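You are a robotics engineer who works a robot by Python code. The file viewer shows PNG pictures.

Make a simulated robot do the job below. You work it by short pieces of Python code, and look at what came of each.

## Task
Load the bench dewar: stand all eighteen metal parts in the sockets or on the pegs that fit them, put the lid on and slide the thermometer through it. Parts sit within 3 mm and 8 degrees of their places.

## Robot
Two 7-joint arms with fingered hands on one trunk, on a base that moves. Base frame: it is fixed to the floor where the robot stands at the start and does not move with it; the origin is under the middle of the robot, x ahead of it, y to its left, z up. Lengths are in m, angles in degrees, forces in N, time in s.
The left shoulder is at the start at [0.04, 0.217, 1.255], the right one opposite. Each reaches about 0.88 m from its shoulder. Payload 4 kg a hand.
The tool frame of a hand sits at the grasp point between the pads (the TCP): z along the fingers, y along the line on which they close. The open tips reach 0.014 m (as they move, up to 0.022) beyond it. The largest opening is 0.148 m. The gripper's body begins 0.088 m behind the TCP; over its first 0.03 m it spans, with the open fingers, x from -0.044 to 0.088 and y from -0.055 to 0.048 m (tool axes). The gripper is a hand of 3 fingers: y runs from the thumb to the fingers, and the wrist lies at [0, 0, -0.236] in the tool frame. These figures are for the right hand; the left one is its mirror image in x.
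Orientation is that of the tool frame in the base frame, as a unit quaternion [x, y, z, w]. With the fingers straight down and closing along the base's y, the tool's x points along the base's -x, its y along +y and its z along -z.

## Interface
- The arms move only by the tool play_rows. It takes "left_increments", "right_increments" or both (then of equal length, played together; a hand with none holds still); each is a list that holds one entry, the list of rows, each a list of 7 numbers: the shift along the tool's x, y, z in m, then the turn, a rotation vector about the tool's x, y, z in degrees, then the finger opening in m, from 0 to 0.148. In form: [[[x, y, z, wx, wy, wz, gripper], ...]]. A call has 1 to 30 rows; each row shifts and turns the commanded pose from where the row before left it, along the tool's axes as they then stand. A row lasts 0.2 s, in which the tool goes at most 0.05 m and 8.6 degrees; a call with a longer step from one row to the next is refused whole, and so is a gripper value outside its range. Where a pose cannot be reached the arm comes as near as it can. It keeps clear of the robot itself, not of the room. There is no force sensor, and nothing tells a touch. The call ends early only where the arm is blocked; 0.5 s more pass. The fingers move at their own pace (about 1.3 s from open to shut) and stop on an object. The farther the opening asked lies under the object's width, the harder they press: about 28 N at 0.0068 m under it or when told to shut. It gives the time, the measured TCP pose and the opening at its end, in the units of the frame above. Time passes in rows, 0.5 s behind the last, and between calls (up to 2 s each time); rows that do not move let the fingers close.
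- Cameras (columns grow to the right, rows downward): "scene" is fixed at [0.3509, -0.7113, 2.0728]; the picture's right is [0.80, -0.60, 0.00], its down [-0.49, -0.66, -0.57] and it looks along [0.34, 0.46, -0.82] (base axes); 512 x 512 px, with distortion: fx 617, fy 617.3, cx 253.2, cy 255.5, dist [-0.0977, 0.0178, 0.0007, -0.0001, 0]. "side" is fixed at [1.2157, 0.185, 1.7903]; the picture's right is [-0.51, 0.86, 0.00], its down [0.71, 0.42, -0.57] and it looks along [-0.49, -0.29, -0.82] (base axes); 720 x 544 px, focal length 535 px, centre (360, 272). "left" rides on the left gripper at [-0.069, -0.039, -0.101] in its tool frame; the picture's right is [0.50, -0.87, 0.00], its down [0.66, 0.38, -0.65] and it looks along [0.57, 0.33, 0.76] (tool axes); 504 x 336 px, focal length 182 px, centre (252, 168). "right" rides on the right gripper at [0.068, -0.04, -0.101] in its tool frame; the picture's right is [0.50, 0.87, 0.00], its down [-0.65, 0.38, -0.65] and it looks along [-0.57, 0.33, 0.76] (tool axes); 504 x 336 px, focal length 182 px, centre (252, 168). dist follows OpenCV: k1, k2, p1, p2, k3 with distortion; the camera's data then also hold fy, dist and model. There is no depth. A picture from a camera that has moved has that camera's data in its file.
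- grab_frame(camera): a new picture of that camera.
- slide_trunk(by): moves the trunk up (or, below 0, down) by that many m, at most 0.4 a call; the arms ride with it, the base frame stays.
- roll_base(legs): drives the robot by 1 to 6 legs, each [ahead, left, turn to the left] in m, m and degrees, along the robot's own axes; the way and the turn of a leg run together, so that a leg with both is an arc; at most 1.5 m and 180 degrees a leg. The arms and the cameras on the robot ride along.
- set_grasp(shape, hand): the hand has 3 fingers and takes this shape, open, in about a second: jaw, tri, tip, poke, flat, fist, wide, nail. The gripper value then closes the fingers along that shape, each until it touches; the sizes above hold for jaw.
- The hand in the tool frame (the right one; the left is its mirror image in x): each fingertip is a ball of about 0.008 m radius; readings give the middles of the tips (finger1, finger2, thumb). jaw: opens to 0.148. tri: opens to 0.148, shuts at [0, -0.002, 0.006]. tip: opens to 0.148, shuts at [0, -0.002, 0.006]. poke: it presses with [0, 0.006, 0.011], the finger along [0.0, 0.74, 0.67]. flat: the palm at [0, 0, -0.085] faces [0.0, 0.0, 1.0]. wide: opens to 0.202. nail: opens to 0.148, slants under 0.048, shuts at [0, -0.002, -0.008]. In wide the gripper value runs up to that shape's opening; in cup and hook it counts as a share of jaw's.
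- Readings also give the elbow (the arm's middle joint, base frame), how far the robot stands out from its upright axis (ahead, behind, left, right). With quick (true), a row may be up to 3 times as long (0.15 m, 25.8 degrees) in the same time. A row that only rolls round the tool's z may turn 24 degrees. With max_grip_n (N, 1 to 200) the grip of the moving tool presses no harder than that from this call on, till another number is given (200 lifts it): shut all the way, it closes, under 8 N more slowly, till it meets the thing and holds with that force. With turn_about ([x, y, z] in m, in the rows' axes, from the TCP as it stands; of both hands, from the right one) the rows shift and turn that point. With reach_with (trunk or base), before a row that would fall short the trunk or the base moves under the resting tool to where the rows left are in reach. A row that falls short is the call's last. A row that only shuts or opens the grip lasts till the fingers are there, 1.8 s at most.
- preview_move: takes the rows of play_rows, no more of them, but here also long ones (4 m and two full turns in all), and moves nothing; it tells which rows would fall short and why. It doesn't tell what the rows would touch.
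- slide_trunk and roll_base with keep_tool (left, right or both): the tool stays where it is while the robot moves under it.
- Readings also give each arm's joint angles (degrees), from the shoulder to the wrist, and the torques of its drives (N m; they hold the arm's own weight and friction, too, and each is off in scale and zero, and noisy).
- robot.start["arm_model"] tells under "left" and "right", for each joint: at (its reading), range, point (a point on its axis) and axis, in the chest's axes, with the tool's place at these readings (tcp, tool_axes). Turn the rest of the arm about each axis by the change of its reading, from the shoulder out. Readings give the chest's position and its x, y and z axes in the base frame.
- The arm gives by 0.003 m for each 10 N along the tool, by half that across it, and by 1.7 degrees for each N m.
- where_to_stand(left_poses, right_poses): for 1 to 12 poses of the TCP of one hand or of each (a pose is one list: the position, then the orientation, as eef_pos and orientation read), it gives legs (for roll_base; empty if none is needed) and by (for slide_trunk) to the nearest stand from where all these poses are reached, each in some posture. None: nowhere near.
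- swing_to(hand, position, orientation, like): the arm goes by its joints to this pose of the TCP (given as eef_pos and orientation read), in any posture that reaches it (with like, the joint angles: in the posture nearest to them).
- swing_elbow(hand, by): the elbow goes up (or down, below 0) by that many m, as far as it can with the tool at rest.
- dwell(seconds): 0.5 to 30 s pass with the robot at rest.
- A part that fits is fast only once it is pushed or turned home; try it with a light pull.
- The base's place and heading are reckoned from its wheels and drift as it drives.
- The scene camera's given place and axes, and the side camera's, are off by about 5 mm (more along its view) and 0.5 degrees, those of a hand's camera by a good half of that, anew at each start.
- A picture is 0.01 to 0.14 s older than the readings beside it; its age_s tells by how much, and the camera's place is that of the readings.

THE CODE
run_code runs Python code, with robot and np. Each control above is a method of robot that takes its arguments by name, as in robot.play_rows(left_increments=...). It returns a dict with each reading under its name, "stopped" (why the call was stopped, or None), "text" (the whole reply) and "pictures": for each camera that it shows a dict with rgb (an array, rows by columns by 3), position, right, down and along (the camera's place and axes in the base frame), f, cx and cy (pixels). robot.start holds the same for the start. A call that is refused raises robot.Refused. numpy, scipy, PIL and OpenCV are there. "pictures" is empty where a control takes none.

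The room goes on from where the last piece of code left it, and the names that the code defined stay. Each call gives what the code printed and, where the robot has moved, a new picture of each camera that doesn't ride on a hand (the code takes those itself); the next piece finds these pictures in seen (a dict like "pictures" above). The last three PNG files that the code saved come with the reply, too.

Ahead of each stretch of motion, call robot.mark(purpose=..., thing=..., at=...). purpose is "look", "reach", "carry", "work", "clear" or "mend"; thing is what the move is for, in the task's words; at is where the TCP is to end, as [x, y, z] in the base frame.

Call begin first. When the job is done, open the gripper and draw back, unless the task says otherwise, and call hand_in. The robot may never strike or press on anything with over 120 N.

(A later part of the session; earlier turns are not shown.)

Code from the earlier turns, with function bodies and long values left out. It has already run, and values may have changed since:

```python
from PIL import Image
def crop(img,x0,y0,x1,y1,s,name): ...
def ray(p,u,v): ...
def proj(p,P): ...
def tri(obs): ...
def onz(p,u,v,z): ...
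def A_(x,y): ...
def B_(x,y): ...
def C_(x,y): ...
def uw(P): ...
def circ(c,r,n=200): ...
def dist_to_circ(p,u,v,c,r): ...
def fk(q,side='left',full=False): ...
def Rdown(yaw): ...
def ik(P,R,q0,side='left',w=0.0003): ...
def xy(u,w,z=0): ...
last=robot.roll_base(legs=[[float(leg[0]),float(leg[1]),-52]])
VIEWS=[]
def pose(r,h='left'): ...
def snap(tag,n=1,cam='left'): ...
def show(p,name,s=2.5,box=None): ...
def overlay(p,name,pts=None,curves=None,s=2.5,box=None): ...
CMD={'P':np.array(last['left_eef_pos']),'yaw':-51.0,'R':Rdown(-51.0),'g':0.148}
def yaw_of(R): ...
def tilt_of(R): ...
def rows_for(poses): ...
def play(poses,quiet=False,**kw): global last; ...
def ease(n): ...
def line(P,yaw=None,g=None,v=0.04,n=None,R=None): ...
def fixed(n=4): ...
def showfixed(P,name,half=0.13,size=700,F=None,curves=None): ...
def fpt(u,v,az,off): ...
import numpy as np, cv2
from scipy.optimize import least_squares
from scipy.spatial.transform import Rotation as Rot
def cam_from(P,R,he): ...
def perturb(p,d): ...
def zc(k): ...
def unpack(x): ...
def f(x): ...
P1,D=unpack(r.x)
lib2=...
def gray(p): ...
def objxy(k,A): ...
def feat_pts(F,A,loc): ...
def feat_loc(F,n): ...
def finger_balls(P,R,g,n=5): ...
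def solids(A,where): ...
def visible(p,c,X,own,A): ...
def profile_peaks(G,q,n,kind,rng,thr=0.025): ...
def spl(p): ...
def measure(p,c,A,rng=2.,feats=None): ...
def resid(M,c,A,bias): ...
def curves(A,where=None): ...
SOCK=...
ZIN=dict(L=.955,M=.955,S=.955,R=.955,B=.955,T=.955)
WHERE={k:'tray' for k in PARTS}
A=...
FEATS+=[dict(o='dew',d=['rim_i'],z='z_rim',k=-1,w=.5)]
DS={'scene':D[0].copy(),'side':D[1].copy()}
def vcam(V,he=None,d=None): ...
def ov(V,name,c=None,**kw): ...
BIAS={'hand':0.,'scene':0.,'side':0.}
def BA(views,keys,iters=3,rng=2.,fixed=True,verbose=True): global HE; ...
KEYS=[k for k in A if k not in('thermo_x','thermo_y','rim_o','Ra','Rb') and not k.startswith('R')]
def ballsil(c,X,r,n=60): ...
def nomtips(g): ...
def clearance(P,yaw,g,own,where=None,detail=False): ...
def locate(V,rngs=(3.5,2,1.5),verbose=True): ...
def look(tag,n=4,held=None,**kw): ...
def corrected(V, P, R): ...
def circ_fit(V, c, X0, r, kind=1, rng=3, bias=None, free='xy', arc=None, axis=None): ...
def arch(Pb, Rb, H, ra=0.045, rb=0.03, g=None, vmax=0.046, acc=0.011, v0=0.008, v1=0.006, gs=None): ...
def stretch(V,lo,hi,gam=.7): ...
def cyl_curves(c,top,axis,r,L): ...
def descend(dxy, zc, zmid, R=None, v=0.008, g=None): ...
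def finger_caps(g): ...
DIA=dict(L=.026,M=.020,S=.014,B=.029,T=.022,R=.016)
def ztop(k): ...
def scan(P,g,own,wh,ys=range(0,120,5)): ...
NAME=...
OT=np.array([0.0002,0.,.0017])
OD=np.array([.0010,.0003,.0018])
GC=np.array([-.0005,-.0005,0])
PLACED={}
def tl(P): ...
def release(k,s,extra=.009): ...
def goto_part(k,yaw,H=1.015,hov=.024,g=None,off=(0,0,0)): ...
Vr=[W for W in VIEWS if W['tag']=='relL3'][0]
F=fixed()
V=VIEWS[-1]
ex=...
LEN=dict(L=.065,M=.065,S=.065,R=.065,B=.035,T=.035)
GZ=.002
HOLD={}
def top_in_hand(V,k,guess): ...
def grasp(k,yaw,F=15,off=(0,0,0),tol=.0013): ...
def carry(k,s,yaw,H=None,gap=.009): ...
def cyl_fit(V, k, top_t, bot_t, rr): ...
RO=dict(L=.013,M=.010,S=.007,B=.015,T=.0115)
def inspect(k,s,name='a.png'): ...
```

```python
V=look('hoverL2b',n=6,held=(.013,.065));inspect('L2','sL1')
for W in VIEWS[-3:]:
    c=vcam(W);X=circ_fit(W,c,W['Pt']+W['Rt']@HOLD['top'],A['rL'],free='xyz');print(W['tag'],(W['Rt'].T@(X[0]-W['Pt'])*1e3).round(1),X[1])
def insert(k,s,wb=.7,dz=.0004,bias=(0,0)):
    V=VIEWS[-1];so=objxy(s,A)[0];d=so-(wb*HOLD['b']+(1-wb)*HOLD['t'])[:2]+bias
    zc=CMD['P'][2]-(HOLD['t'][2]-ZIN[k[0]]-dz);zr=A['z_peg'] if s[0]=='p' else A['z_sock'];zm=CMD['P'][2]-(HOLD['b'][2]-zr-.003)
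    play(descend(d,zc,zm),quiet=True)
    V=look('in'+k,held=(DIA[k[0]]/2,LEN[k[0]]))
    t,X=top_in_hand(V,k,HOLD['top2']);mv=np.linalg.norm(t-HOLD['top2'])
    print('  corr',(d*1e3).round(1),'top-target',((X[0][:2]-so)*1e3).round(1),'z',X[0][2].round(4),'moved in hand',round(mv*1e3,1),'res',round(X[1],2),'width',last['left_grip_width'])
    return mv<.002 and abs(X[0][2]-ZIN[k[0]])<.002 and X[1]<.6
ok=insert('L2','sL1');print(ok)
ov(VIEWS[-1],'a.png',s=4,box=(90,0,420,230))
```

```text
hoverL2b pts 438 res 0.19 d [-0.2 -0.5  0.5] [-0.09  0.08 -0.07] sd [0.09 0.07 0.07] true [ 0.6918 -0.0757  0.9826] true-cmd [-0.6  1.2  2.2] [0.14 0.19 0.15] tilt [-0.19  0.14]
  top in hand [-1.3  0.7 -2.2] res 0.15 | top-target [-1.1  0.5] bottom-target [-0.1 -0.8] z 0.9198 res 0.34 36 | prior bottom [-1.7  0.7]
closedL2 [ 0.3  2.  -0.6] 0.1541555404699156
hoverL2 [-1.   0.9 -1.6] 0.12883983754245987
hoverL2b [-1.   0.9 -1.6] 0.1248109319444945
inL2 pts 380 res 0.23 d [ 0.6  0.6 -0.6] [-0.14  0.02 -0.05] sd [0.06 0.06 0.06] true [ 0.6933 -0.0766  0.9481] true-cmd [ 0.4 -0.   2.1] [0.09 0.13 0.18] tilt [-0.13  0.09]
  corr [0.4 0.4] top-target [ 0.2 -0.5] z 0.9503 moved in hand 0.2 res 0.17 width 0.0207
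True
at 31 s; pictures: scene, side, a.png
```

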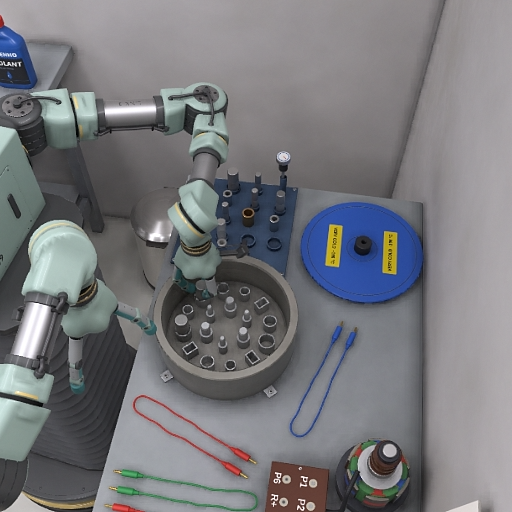

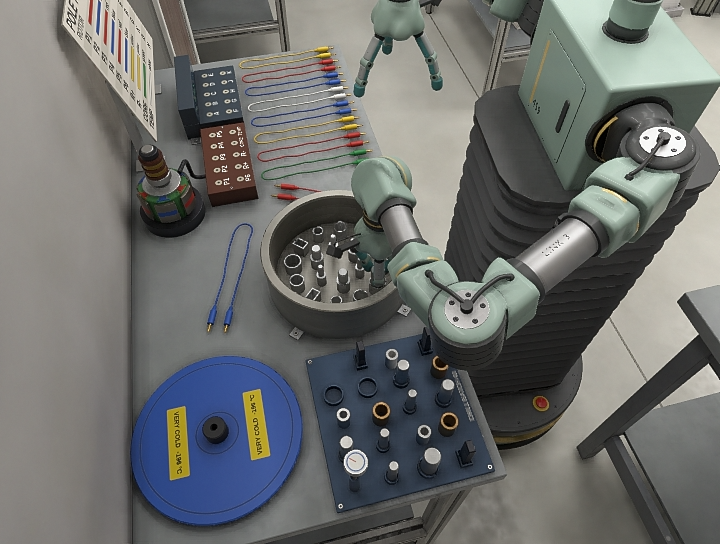

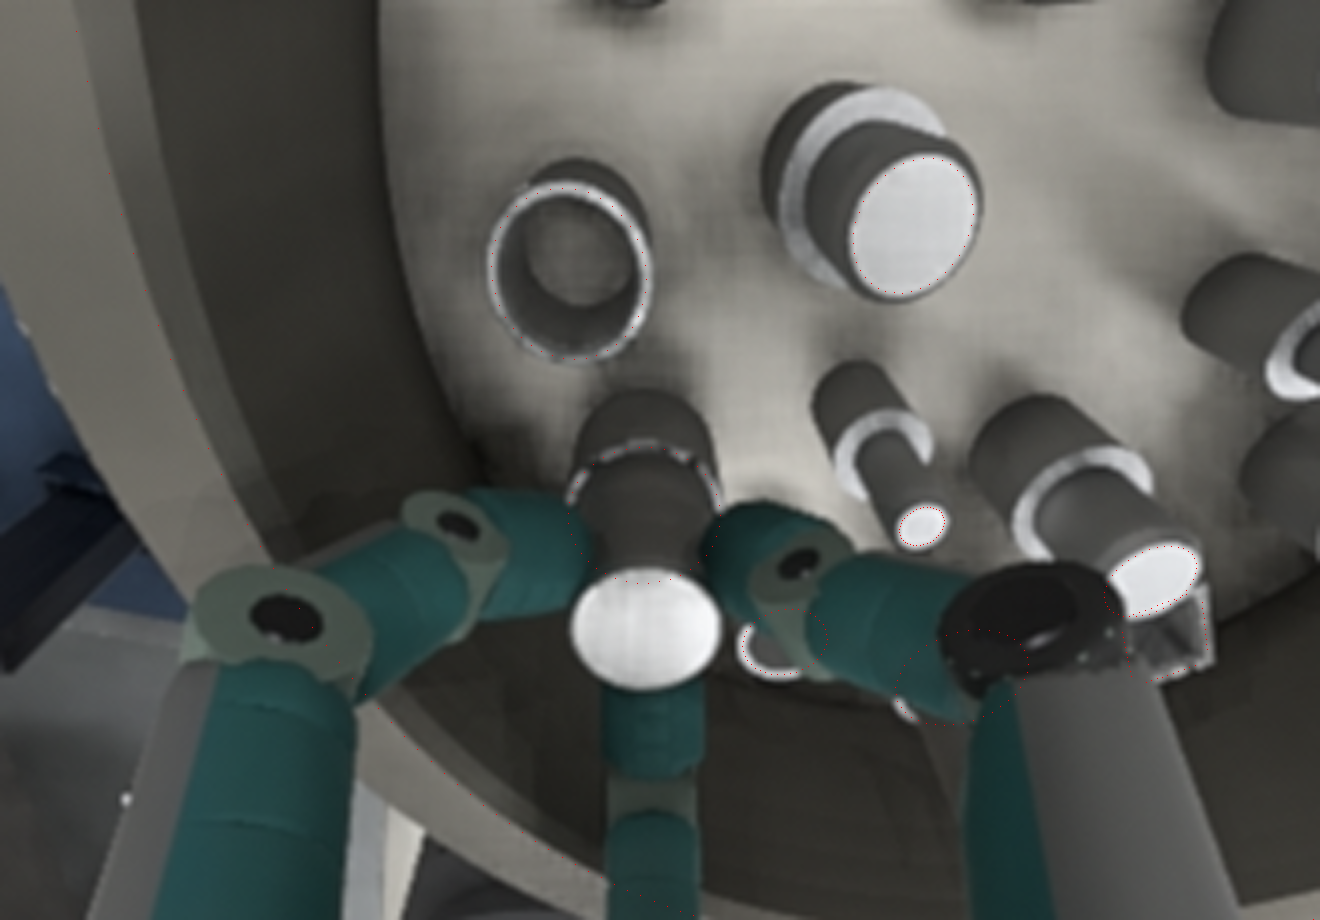

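```python
lib2=lib2.replace("        if k in wh and wh[k]!='tray':continue\n","        if k in wh and wh[k]!='tray':continue\n        if 'part' in F and (wh[F['part']] in('tray','hand') or F['part'] in p.get('skip',())):continue\n        if k[0]=='s' and k in filled:continue\n").replace("m&=visible(p,c,X,k,A)","m&=visible(p,c,X,F.get('part',k),A)")
_fc=finger_caps;exec(lib2);finger_caps=_fc
A['z_in']=.950
def add_placed(k,X):
    A['in'+k+'_x'],A['in'+k+'_y']=X[:2];PLACED[k]=X
    if k[0]=='R':return
    FEATS[:]=[F for F in FEATS if F.get('part')!=k]
    FEATS.append(dict(o='in'+k,part=k,d=['r'+k[0]],z='z_in',k=1,w=.7))
add_placed('L3',PLACED['L3'])
def release(k,s,g=None):
    robot.mark(purpose="clear",thing=NAME[k[0]],at=tl(CMD['P']+[0,0,.06]))
    play([(CMD['P'],CMD['R'],g or DIA[k[0]]+.0055)],quiet=True)
    WHERE[k]=s
    V=look('rel'+k,skip=[s,k]);c=vcam(V)
    if k[0]!='R':
        X=circ_fit(V,c,np.r_[objxy(s,A)[0],ZIN[k[0]]],A['r'+k[0]]);X3=circ_fit(V,c,X[0],A['r'+k[0]],free='xyz')
        add_placed(k,X[0]);print('RELEASED',k,'top off mm',((X[0][:2]-objxy(s,A)[0])*1e3).round(1),'res',round(X[1],2),'free z',X3[0][2].round(4),'grip',last['left_grip_width'])
    return V
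def check_path(ps,own=(),held=None,gmin=None):
    best=(1,None,None);prev=(CMD['P'],CMD['R'])
    for i,(P,R,g) in enumerate(ps):
        for t in(.33,.66,1):
            Q=prev[0]+(P-prev[0])*t;d,w=clearance(Q,yaw_of(R),g if not held else DIA[held[0]],own)
            if held:
                zb=Q[2]+GZ-LEN[held[0]];r=RO.get(held[0],.0115)
                for k,x,y,rr,z0,z1 in solids(A,WHERE)+[('wall',0,0,0,0,A['z_rim'])]:
                    if k in own:continue
                    dr=np.hypot(Q[0]-x,Q[1]-y)-rr-r if k!='wall' else abs(np.hypot(Q[0]-A['dew_x'],Q[1]-A['dew_y'])-.1415)-.0085-r
                    dd=np.hypot(max(dr,0),max(zb-z1,0))
                    if dd<d:d,w=dd,'held-'+k
            if d<best[0]:best=(d,w,i)
        prev=(P,R)
    print('  path',len(ps),'rows, min clearance',round(best[0]*1e3,1),best[1:]);return best[0]
def goto_part(k,yaw,H=1.015,hov=.024,g=None,off=(0,0,0),prev=None):
    R=Rdown(yaw);P=np.r_[objxy(k,A)[0],ztop(k)]-R@(GC+off)
    ps=arch(P+[0,0,hov]-OT,R,H,ra=.03,rb=.025,g=g or DIA[k[0]]+.011,gs=CMD['g'])
    assert check_path(ps,[k,prev,WHERE.get(prev)])>.001
    robot.mark(purpose="reach",thing=NAME[k[0]],at=tl(P-[0,0,GZ]))
    play(ps,quiet=True)
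    V=look('over'+k);return V
OT=np.array([.0006,.0003,.0014]);OD=np.array([.0006,.0003,.002])
def corrected(V,P,R):
    o=V['Pt']-V['cmdP'];o[:2]=.35*o[:2]+.65*OT[:2]
    return np.array(P)-o,V['cmdR']@V['Rt'].T@R
def carry(k,s,yaw,H=None,gap=.009):
    R=Rdown(yaw);L=LEN[k[0]];zr=A['z_peg'] if s[0]=='p' else A['z_sock'];H=H or A['z_rim']+L+.028
    mid=.5*(HOLD['top']+HOLD['bot0']);P=np.r_[objxy(s,A)[0]-(R@mid)[:2],zr+gap+L+HOLD['top'][2]]
    ps=arch(P-OD,R,H,ra=.04 if L>.05 else .035,rb=.028)
    assert check_path(ps,[k,s],held=k)>.002
    robot.mark(purpose="carry",thing=NAME[k[0]],at=tl(np.r_[P[:2],ZIN[k[0]]-GZ]))
    play(ps,quiet=True)
    V=look('hover'+k,n=8,held=(DIA[k[0]]/2,L));print('  width',last['left_grip_width']);return V
def drift():
    V=VIEWS[-1];return .65*((V['Pt']-V['cmdP'])[:2]-OD[:2])
release('L2','sL1')
goto_part('L1',20,prev='L2')
ov(VIEWS[-1],'b.png',s=3,box=(20,0,480,250))
grasp('L1',20)
carry('L1','sL3',-30)
inspect('L1','sL3')
```

```text
relL2 pts 383 res 0.21 d [ 0.5  0.5 -0.7] [-0.06  0.   -0.05] sd [0.05 0.05 0.06] true [ 0.6934 -0.0764  0.9481] true-cmd [0.5 0.2 2.2] [0.06 0.12 0.18] tilt [-0.12  0.06]
RELEASED L2 top off mm [-1.2 -0. ] res 0.32 free z 0.9487 grip 0.033
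  path 16 rows, min clearance 4.2 ('wall', 0)
overL1 pts 373 res 0.22 d [ 0.7 -0.1  0.4] [ 0.09 -0.06 -0.07] sd [0.07 0.06 0.12] true [0.9479 0.1736 0.951 ] true-cmd [1.4 0.8 0.6] [ 0.16  0.18 -0.15] tilt [-0.18  0.16]
top seen - model [-0.1  0.   0. ] (0.35835491228399813, 48)
atL1 pts 330 res 0.19 d [ 0.1 -2.1  0.7] [ 0.1  -0.   -0.12] sd [0.07 0.05 0.12] true [0.9468 0.1729 0.9276] true-cmd [0.8 0.3 2.4] [ 0.29  0.37 -0.3 ] tilt [-0.24  0.17]
  grasp error mm [-0.1 -0.2  1.8]
closedL1 pts 281 res 0.18 d [ 0.1 -2.1  0.7] [ 0.09 -0.07 -0.13] sd [0.07 0.07 0.15] true [0.9468 0.1729 0.9273] true-cmd [0.8 0.3 2.1] [ 0.28  0.3  -0.31] tilt [-0.17  0.16]
  width 0.0228 top in hand [-0.8  0.  -0.5] bottom [-0.8 -0.6 64.5] tips [[-0.0163, 0.0117, 0.0055], [0.0146, 0.0091, 0.0054], [-0.0005, -0.0188, 0.0063]]
  path 21 rows, min clearance 20.7 ('wall', 20)
hoverL1 pts 378 res 0.14 d [-0.3 -0.4 -1.2] [-0.04  0.03 -0.05] sd [0.11 0.08 0.22] true [ 0.7397 -0.2491  0.9844] true-cmd [-0.8 -0.9  2.5] [ 0.07 -0.   -0.07] tilt [0.   0.07]
  width 0.0231
  top in hand [-1.4  0.4 -0.5] res 0.24 | top-target [-0.6 -0.9] bottom-target [ 0.5 -2.7] z 0.9199 res 0.55 41 | prior bottom [-1.6 -1.4]
at 45 s; pictures: scene, side, b.png, a.png
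```

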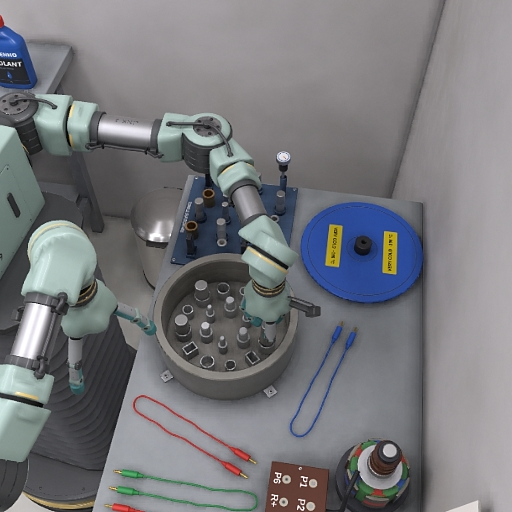

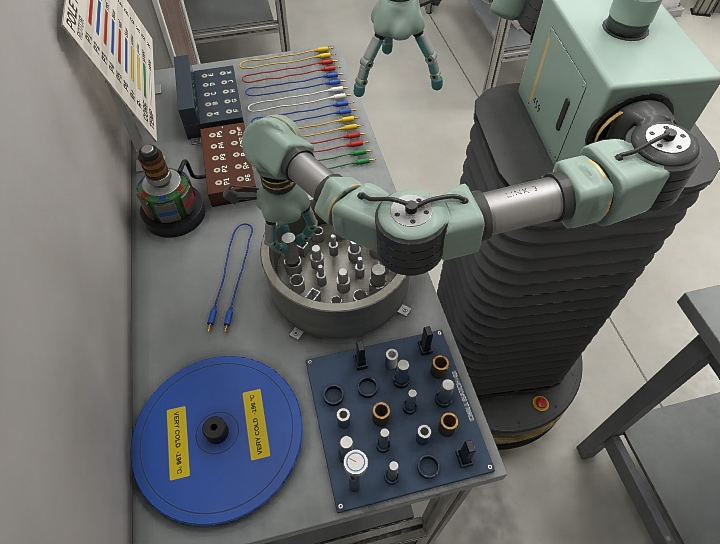

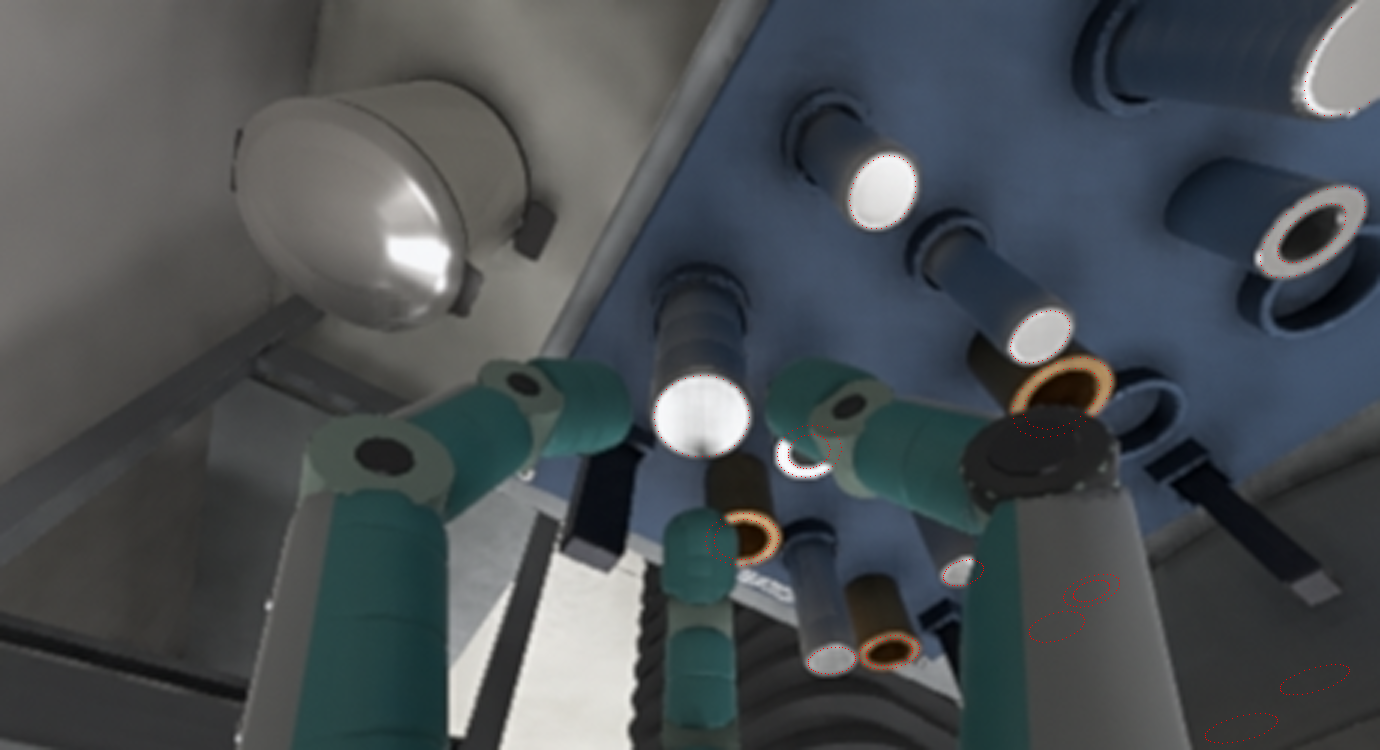

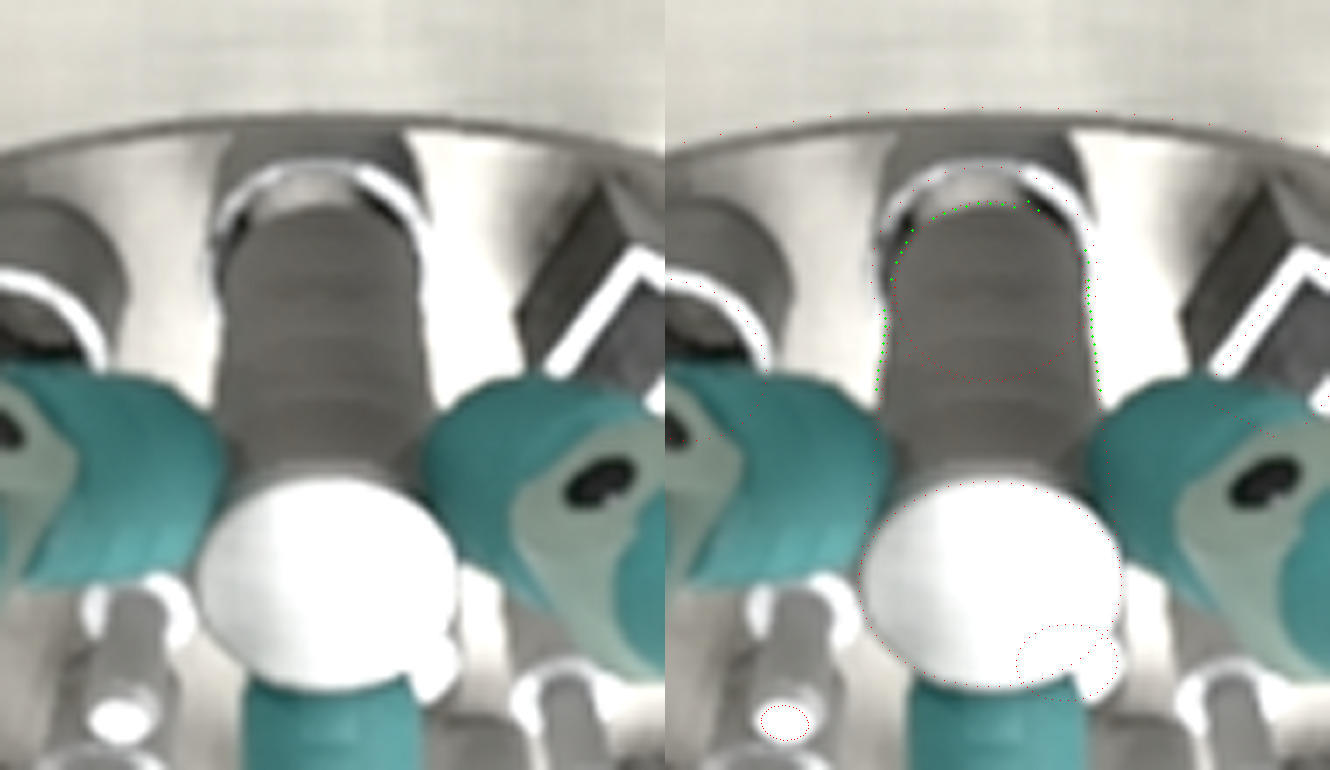

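```python
def fixed_overlay(k,name,half=.05,size=760,extra=()):
    F=fixed(6);ims=[];top=HOLD['t'];P=top-[0,0,.04]
    for cn in('scene','side'):
        p=perturb(F[cn],DS[cn]);p['rgb']=F[cn]['rgb'];p['rgbf']=np.clip((F[cn]['rgbf']-20)/160,0,1)**.8*255
        q=proj(p,P)[0];d=(P-p['position'])@p['along'];h=int(half/d*p['f']);x0,y0=int(q[0]-h),int(q[1]-h)
        cs=cyl_curves(p,top,np.array([0,0,-1.]),RO.get(k[0],.01),LEN[k[0]]-.001)+list(extra)
        ims.append(cv2.resize(overlay(p,None,curves=cs,s=size/(2*h),box=(x0,y0,x0+2*h,y0+2*h)),(size,size)))
    Image.fromarray(np.hstack(ims)).save(name);return F
F=fixed_overlay('L1','a.png',extra=[circ(np.r_[objxy('sL3',A)[0],A['z_sock']],A['rsL'],50)])
def side_offsets(Fc,cn,top,r,ss):
    c=perturb(Fc,DS[cn]);G=spl(Fc);ax=np.array([0,0,-1.]);e=c['position']-top;e[2]=0;e/=np.linalg.norm(e);n=np.cross([0,0,1],e);out=[]
    for s in ss:
        o=[]
        for sg in(1,-1):
            X=top+s*ax+sg*r*n;q=proj(c,X);dn=proj(c,X+1e-3*n)-q;sc_=np.linalg.norm(dn);sft,w,ok=profile_peaks(G,q,dn/sc_,2,2.,thr=.01)
            o.append(sft[0]/sc_ if ok[0] else np.nan)
        out.append(o)
    print(cn,'lateral dir',n.round(2));print(np.c_[np.array(ss)*1e3,np.array(out),np.mean(out,1)].round(1).T)
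for cn in F:side_offsets(F[cn],cn,HOLD['t'],.013,np.arange(.005,.066,.005))
```

```text
scene lateral dir [ 0.78 -0.63  0.  ]
[[ 5.  10.  15.  20.  25.  30.  35.  40.  45.  50.  55.  60.  65. ]
 [ 3.2  3.5  nan  nan  nan -3.4 -1.5 -1.4  3.1  3.   2.4  1.5  0.4]
 [ 0.4  1.9  2.3  nan  0.2  0.  -0.2 -0.5 -1.1 -1.2 -1.5 -3.3 -3.4]
 [ 1.8  2.7  nan  nan  nan -1.7 -0.8 -1.   1.   0.9  0.4 -0.9 -1.5]]
side lateral dir [-0.69  0.73  0.  ]
[[ 5.  10.  15.  20.  25.  30.  35.  40.  45.  50.  55.  60.  65. ]
 [-0.7 -2.8  0.4 -0.3  2.8  1.1  nan  1.6  1.3  1.   1.8  2.2  0.9]
 [ 0.6  2.4 -2.5 -1.6 -2.  -3.   nan  nan -1.  -1.1 -0.9 -2.1 -0.1]
 [-0.1 -0.2 -1.1 -0.9  0.4 -1.   nan  nan  0.2 -0.1  0.4  0.   0.4]]
at 45 s; pictures: a.png
```

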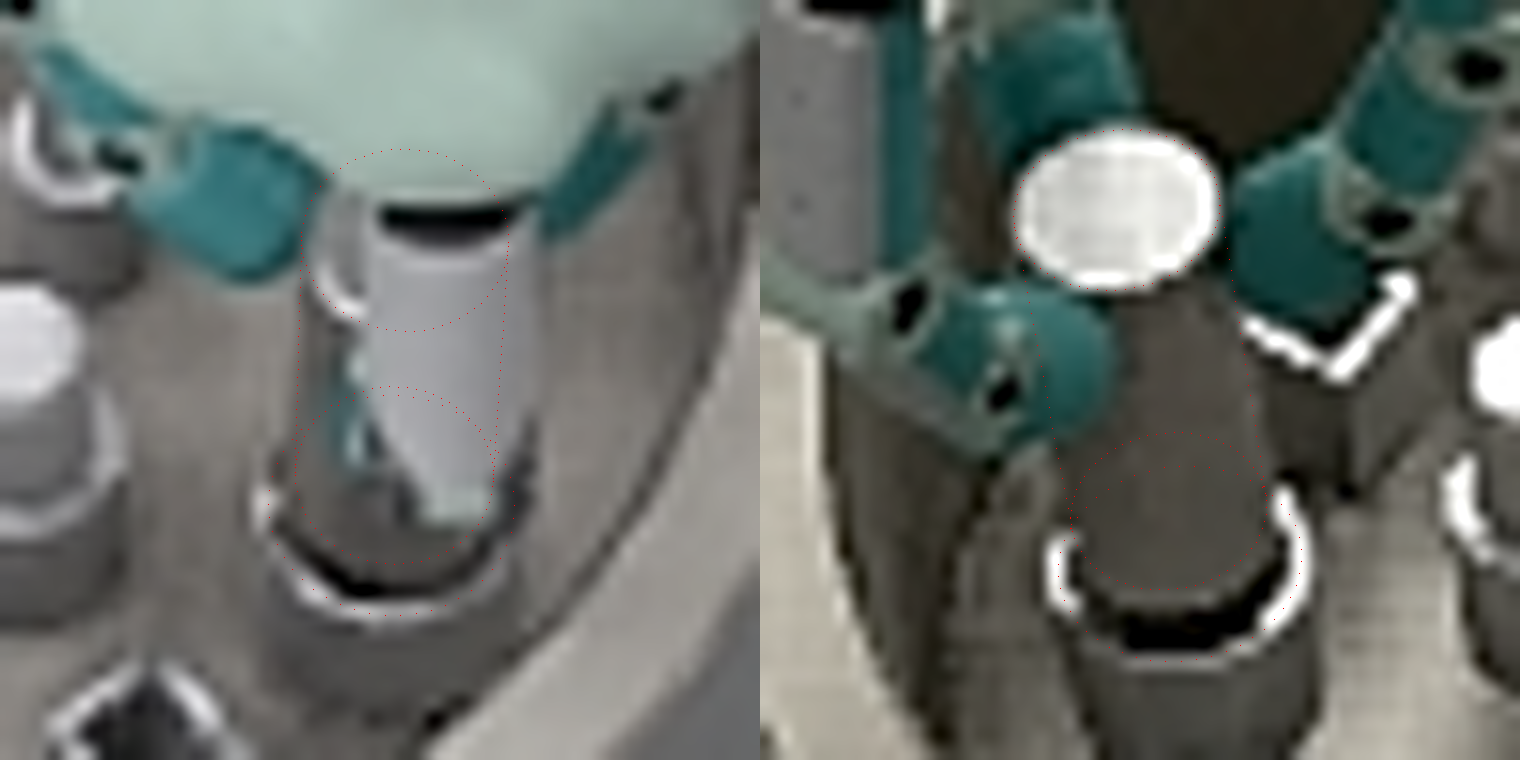

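```python
LEN.update(L=.070,M=.070,S=.070,R=.070,B=.040,T=.040)
import inspect as _i
def cyl_fit(V,k,top_t,bot_t,rr):
    c=vcam(V);G=spl(V);top=V['Pt']+V['Rt']@top_t;b0=V['Pt']+V['Rt']@bot_t;L=LEN[k[0]]-(.002 if k[0] in'LMS' else .0005)
    def pts(d):
        ax=b0+np.r_[d,0]-top;ax/=np.linalg.norm(ax)
        e=c['position']-top;e-=ax*(e@ax);D=np.linalg.norm(e);e/=D;n=np.cross(ax,e);ca=rr/D;sa=np.sqrt(1-ca*ca);s=np.linspace(.55*L if L>.05 else .75*L,L,14 if L>.05 else 4)[:,None]
        t=np.radians(np.linspace(-70,70,21))[:,None];u=np.cos(t)*e+np.sin(t)*n;u1=np.tile(ca*e+sa*n,(len(s),1));u2=np.tile(ca*e-sa*n,(len(s),1))
        X=np.vstack([top+ax*L+rr*u,top+s*ax+rr*u1,top+s*ax+rr*u2]);T=np.vstack([np.cross(ax,u),np.tile(ax,(2*len(s),1))]);return X,T
    d=np.zeros(2)
    for it in range(3):
        X,T=pts(d);q=proj(c,X);t=proj(c,X+1e-4*T)-q;t/=np.linalg.norm(t,axis=1)[:,None];n=np.stack([-t[:,1],t[:,0]],1)
        s,w,ok=profile_peaks(G,q,n,2,2.2 if it==0 else 1.5,thr=.008);Q=q+s[:,None]*n;w=np.clip(w/.03,.3,1)
        r=least_squares(lambda d:np.r_[(((proj(c,pts(d)[0])-Q)*n).sum(1)*w)[ok],d/.002*.5],d,loss='cauchy',f_scale=.4,x_scale=.001);d=r.x
    return b0+np.r_[d,0],top,Q[ok],float(np.median(np.abs(r.fun))*1.48)
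RO.update(L=.0135,M=.0105,S=.0075)
HOLD['bot0'][2]+=.005
inspect('L1','sL3')
ok=insert('L1','sL3',wb=.6,bias=drift());print(ok)
if ok:release('L1','sL3')
ov(VIEWS[-1],'b.png',s=4,box=(90,0,420,230))
```

```text
top in hand [-1.4  0.4 -0.5] res 0.24 | top-target [-0.6 -0.9] bottom-target [-0.3 -0.6] z 0.9149 res 0.37 41 | prior bottom [-1.6 -1.4]
inL1 pts 297 res 0.18 d [ 0.1 -0.4  0.1] [ 0.06  0.01 -0.02] sd [0.15 0.1  0.18] true [ 0.7405 -0.2473  0.9499] true-cmd [0.4 0.9 2.4] [ 0.06  0.01 -0.04] tilt [-0.01  0.06]
  corr [-0.5 -0.1] top-target [0.4 1.3] z 0.9503 moved in hand 0.4 res 0.19 width 0.0234
True
relL1 pts 299 res 0.2 d [ 0.  -0.3  0.1] [ 0.    0.05 -0.04] sd [0.15 0.12 0.19] true [ 0.7407 -0.2474  0.9494] true-cmd [0.7 0.9 1.9] [ 0.11  0.02 -0.06] tilt [-0.02  0.11]
RELEASED L1 top off mm [-0.7  0.2] res 0.3 free z 0.9487 grip 0.0327
at 48 s; pictures: scene, side, a.png, b.png
```

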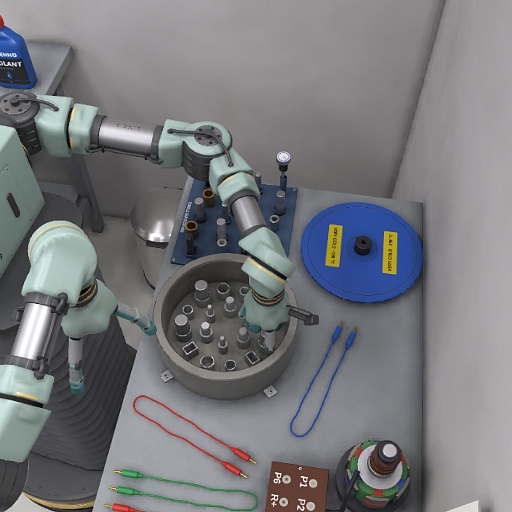

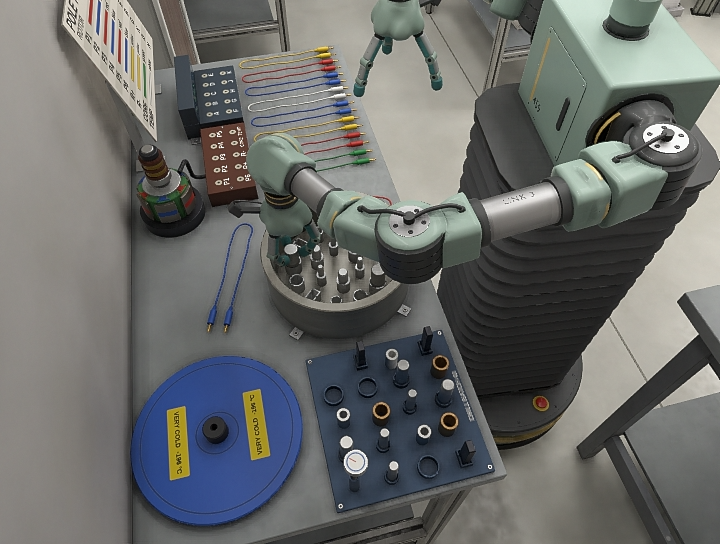

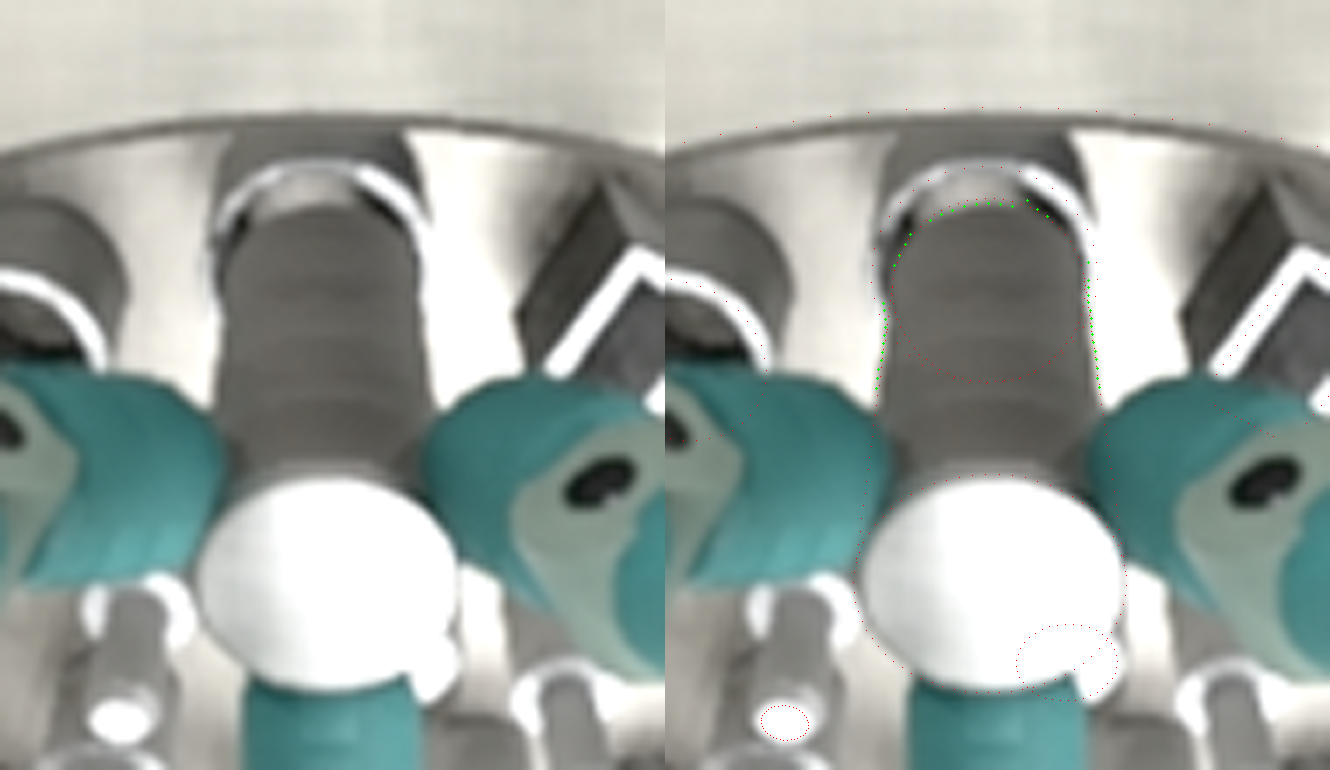

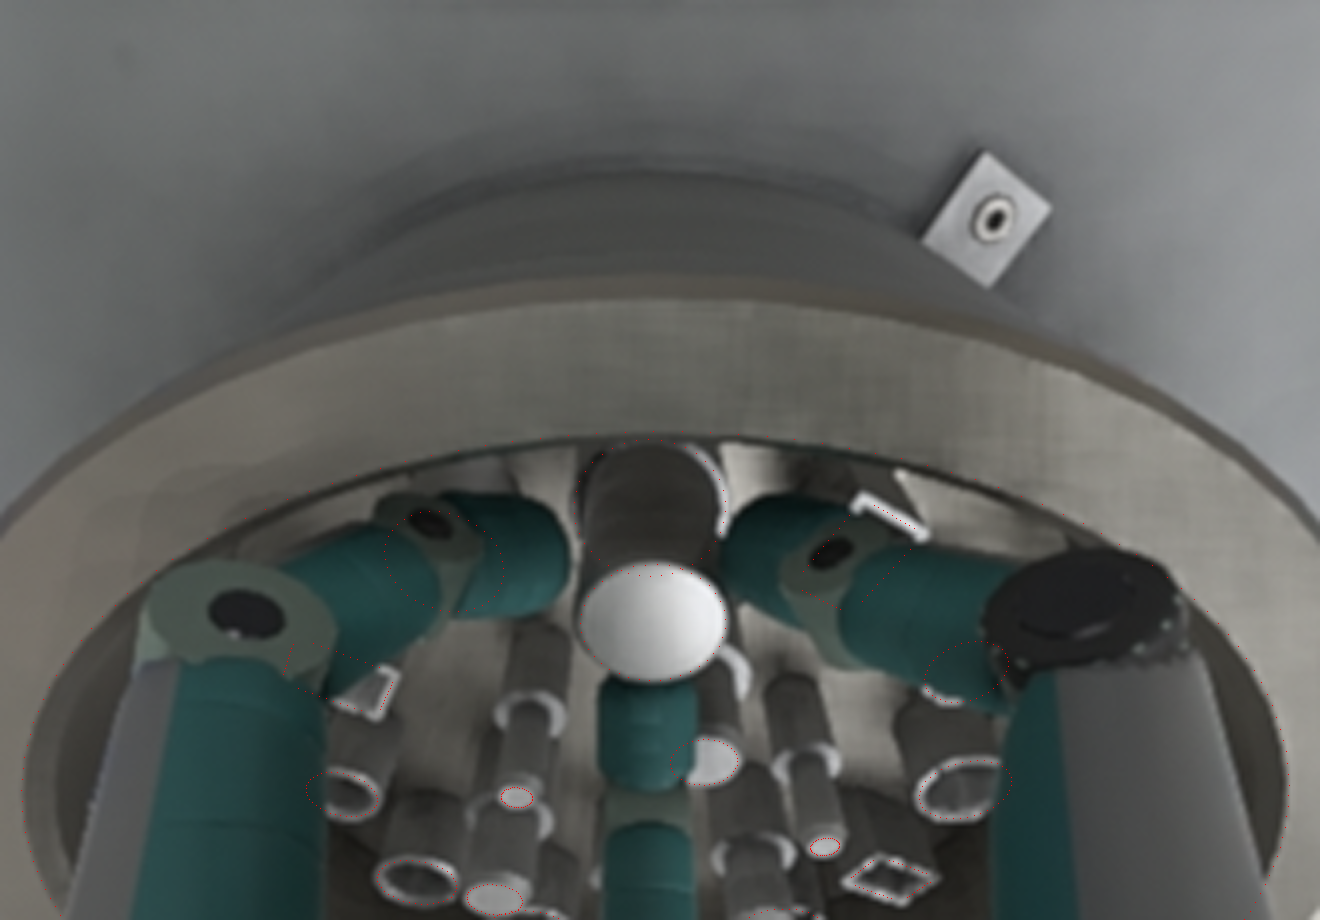

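```python
A.update(z_sh=.911,shB=.0135,shT=.0095)
for k in SOCK:
    if k[0]=='p':FEATS.append(dict(o=k,d=['sh'+k[1]],z='z_sh',k=1,w=.5,handonly=True,sh=True,thr=.06))
lib2=lib2.replace("m&=visible(p,c,X,F.get('part',k),A)","m&=visible(p,c,X,'none' if F.get('sh') else F.get('part',k),A)").replace("A['r'+k[:2]],.9,A['z_peg']","A['r'+k[:2]]+.0015,.9,A['z_peg']")
exec(lib2);finger_caps=_fc
BV=[W for W in VIEWS if W['tag'] in('start','mid','aboveL3b','atL3b','hoverL3','inL3','overL2','atL2','hoverL2','inL2','overL1','atL1','hoverL1','inL1')]
KEYS2=KEYS+['z_sh','shB','shT']
sdv=BA(BV,KEYS2,iters=2,rng=2)
for W in BV[1:]:locate(W,rngs=(1.5,))
print(robot.preview_move(left_increments=[rows_for(line(np.r_[objxy('sM2',A)[0],1.06],yaw=0,n=5))+[[0,0,.11,0,0,0,.03]]])['text'])
```

```text
res [(500, 0.59), (629, 0.54), (530, 0.64), (351, 0.72), (396, 0.39), (383, 0.35), (508, 0.67), (477, 0.74), (553, 0.47), (496, 0.57), (371, 0.74), (333, 0.69), (417, 0.61), (350, 0.67), (680, 0.36), (769, 0.37)]
HE [ 1.27  1.27 -0.5 ] [ 0.1  -0.05  0.23] sd [0.36 0.31 0.4 ] [0.04 0.04 0.08] bias [0.51 0.2  0.17]
{'dew_x': 694.84, 'dew_y': -168.33, 'dew_a': 6.65, 'ring_s': 92.88, 'ring_p': 45.91, 'z_rod': 928.2, 'z_bush': 898.68, 'z_sock': 910.55, 'z_peg': 938.76, 'z_rim': 964.58, 'rim_i': 133.01, 'rL': 12.44, 'rM': 9.48, 'rS': 6.57, 'rB': 14.43, 'iB': 11.1, 'rT': 10.99, 'iT': 7.16, 'rsL': 16.23, 'rsM': 13.26, 'rsS': 10.27, 'rpB': 7.8, 'rpT': 3.8, 'sRa': 12.55, 'sRb': 8.66, 'L1_x': 947.47, 'L1_y': 173.41, 'L2_x': 879.14, 'L2_y': 13.11, 'L3_x': 924.82, 'L3_y': -31.73, 'M1_x': 826.04, 'M1_y': 141.62, 'M2_x': 833.56, 'M2_y': 58.17, 'M3_x': 1000.76, 'M3_y': 45.02, 'S1_x': 871.42, 'S1_y': 96.62, 'S2_x': 955.19, 'S2_y': 90.05, 'S3_x': 993.18, 'S3_y': 128.34, 'B1_x': 781.08, 'B1_y': 109.12, 'B2_x': 870.89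, 'B2_y': 170.38, 'B3_x': 915.51, 'B3_y': 61.83, 'T1_x': 813.04, 'T1_y': 25.03, 'T2_x': 909.29, 'T2_y': 142.24, 'T3_x': 955.97, 'T3_y': 9.87, 'z_sh': 910.74, 'shB': 13.21, 'shT': 9.21}
mid pts 629 res 0.14 d [-0.1  0.6  0.2] [ 0.03 -0.06 -0.06] sd [0.17 0.15 0.09] true [ 0.8461 -0.0519  1.0715] true-cmd [1.1 1.1 1.5] [-0.11  0.16 -0.19] tilt [-0.16 -0.11]
aboveL3b pts 528 res 0.16 d [-0.7  0.7 -0.3] [ 0.04 -0.04 -0.  ] sd [0.07 0.07 0.13] true [ 0.9273 -0.035   0.9868] true-cmd [0.1 0.5 1.8] [ 0.02  0.47 -0.1 ] tilt [-0.47  0.02]
atL3b pts 351 res 0.18 d [-0.3 -0.1  0. ] [-0.27  0.09  0.08] sd [0.08 0.06 0.17] true [ 0.9246 -0.032   0.9249] true-cmd [-0.3  0.1  1.8] [-0.22  0.14 -0.13] tilt [ 0.36 -0.14]
hoverL3 pts 397 res 0.1 d [-0.3 -0.3 -0.2] [0.06 0.01 0.12] sd [0.11 0.09 0.15] true [ 0.6155 -0.1247  0.9905] true-cmd [ 1.3 -0.7  1.7] [ 0.06  0.01 -0.03] tilt [-0.01  0.06]
inL3 pts 383 res 0.09 d [ 0.6 -0.1 -0. ] [ 0.07 -0.12 -0.  ] sd [0.06 0.06 0.12] true [ 0.6132 -0.1216  0.9527] true-cmd [0.6 0.6 1.9] [-0.03 -0.18 -0.  ] tilt [ 0.18 -0.03]
overL2 pts 507 res 0.16 d [ 0.6 -0.3  0.3] [0.01 0.09 0.1 ] sd [0.05 0.05 0.06] true [0.8794 0.0152 0.9514] true-cmd [1.1 2.1 1.3] [-0.01  0.21  0.14] tilt [-0.21 -0.01]
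atL2 pts 476 res 0.18 d [ 0.2  0.8 -0.2] [ 0.02  0.1  -0.  ] sd [0.03 0.04 0.06] true [0.8782 0.0124 0.926 ] true-cmd [1.  1.  1.4] [-0.03  0.37  0.23] tilt [-0.21 -0.  ]
hoverL2 pts 552 res 0.12 d [-0.5 -0.3  0.5] [-0.08  0.03 -0.05] sd [0.08 0.06 0.06] true [ 0.6915 -0.0755  0.9826] true-cmd [-1.   1.4  2.2] [0.15 0.15 0.18] tilt [-0.15  0.15]
inL2 pts 496 res 0.14 d [ 0.3  0.8 -0.7] [-0.08  0.03 -0.04] sd [0.04 0.04 0.05] true [ 0.693  -0.0764  0.948 ] true-cmd [0.1 0.2 2. ] [0.14 0.14 0.19] tilt [-0.14  0.14]
overL1 pts 371 res 0.19 d [0.3 0.6 0.5] [ 0.03 -0.03 -0.02] sd [0.07 0.06 0.11] true [0.9475 0.1743 0.9511] true-cmd [1.1 1.5 0.7] [ 0.11  0.21 -0.1 ] tilt [-0.21  0.11]
atL1 pts 332 res 0.18 d [-0.2 -1.4  0.8] [ 0.05  0.   -0.08] sd [0.07 0.05 0.11] true [0.9465 0.1736 0.9277] true-cmd [0.5 1.  2.5] [ 0.24  0.38 -0.26] tilt [-0.25  0.12]
hoverL1 pts 417 res 0.15 d [-0.4 -0.2 -1.3] [-0.04 -0.02 -0.03] sd [0.11 0.08 0.22] true [ 0.7396 -0.2489  0.9843] true-cmd [-0.9 -0.7  2.4] [ 0.07 -0.05 -0.04] tilt [0.05 0.07]
inL1 pts 351 res 0.17 d [-0.  -0.2 -0.1] [ 0.07 -0.03 -0.01] sd [0.14 0.1  0.18] true [ 0.7404 -0.2471  0.9497] true-cmd [0.3 1.2 2.3] [ 0.07 -0.03 -0.03] tilt [0.03 0.07]
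every row is in reach
left fingertips at the last pose, as now bent (base frame): [[0.635, -0.202, 0.947], [0.597, -0.203, 0.947], [0.615, -0.237, 0.947]]
at 48 s; pictures: scene, side
```

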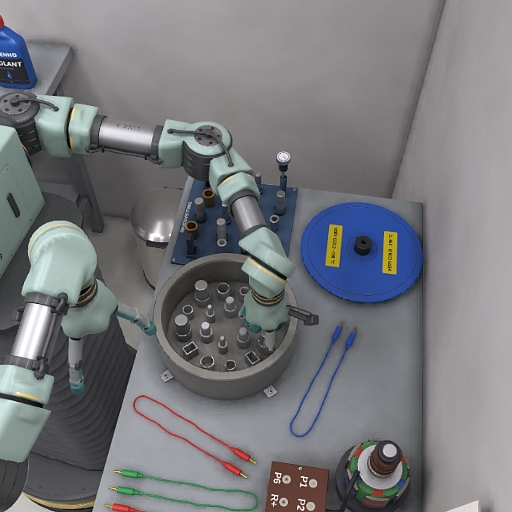

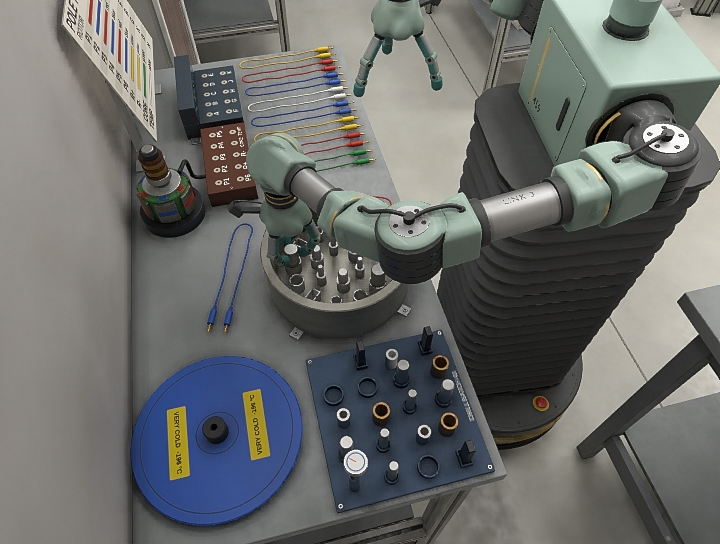

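```python
OT=np.array([.0005,.0007,.0018]);OD=np.array([.0004,.0006,.002]);GC=np.array([-.0007,0,0])
DIA.update(L=.027,M=.021,S=.015)
def corrected(V,P,R):
    o=V['Pt']-V['cmdP'];o=.35*o+.65*OT
    return np.array(P)-o,V['cmdR']@V['Rt'].T@R
def fetch(k,s,yp,ys,prev,gap=.006,F=15):
    goto_part(k,yp,prev=prev)
    grasp(k,yp,F=F)
    carry(k,s,ys,gap=gap)
    inspect(k,s)
def seat(k,s,name='b.png'):
    ok=insert(k,s,wb=.6,bias=drift())
    if ok:release(k,s)
    ov(VIEWS[-1],name,s=4,box=(110,20,400,220));assert ok,'not seated'
fetch('M1','sM1',-30,-30,'L1')
```

```text
path 17 rows, min clearance 4.8 ('wall', 0)
overM1 pts 267 res 0.28 d [-1.1  0.3  0.1] [-0.02 -0.08  0.  ] sd [0.09 0.08 0.12] true [0.8252 0.1431 0.9529] true-cmd [0.3 1.8 2.5] [ 0.01  0.03 -0.02] tilt [-0.03  0.01]
top seen - model [-0.2 -0.2  0. ] (0.34813367206739887, 48)
atM1 pts 202 res 0.29 d [-1.6  0.4  1. ] [ 0.1  -0.1   0.02] sd [0.05 0.05 0.13] true [0.8246 0.1418 0.9251] true-cmd [-0.2  1.1  1. ] [ 0.14  0.03 -0.01] tilt [-0.01  0.13]
  grasp error mm [-0.6  0.  -1.1]
closedM1 pts 192 res 0.21 d [-0.7  1.4  0.3] [ 0.13 -0.09  0.01] sd [0.05 0.04 0.11] true [0.8248 0.1417 0.9245] true-cmd [-0.1  1.1  0.4] [ 0.17  0.04 -0.02] tilt [-0.02  0.16]
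  width 0.018 top in hand [-1.   1.  -3.7] bottom [-1.2  0.1 66.3] tips [[-0.0145, 0.0085, 0.0067], [0.0136, 0.0086, 0.0055], [-0.0001, -0.0154, 0.0051]]
  path 16 rows, min clearance 21.5 ('wall', 15)
hoverM1 pts 580 res 0.13 d [-0.9 -0.1  0.1] [ 0.03 -0.09 -0.01] sd [0.08 0.07 0.06] true [ 0.7393 -0.0876  0.9824] true-cmd [0.2 0.5 1.5] [ 0.03 -0.09 -0.03] tilt [0.09 0.03]
  width 0.0175
  top in hand [-1.1  1.2 -3.7] res 0.17 | top-target [0.1 0.5] bottom-target [0.9 0.6] z 0.9161 res 0.36 43 | prior bottom [-0.2 -0.5]
at 59 s; pictures: scene, side, a.png
```

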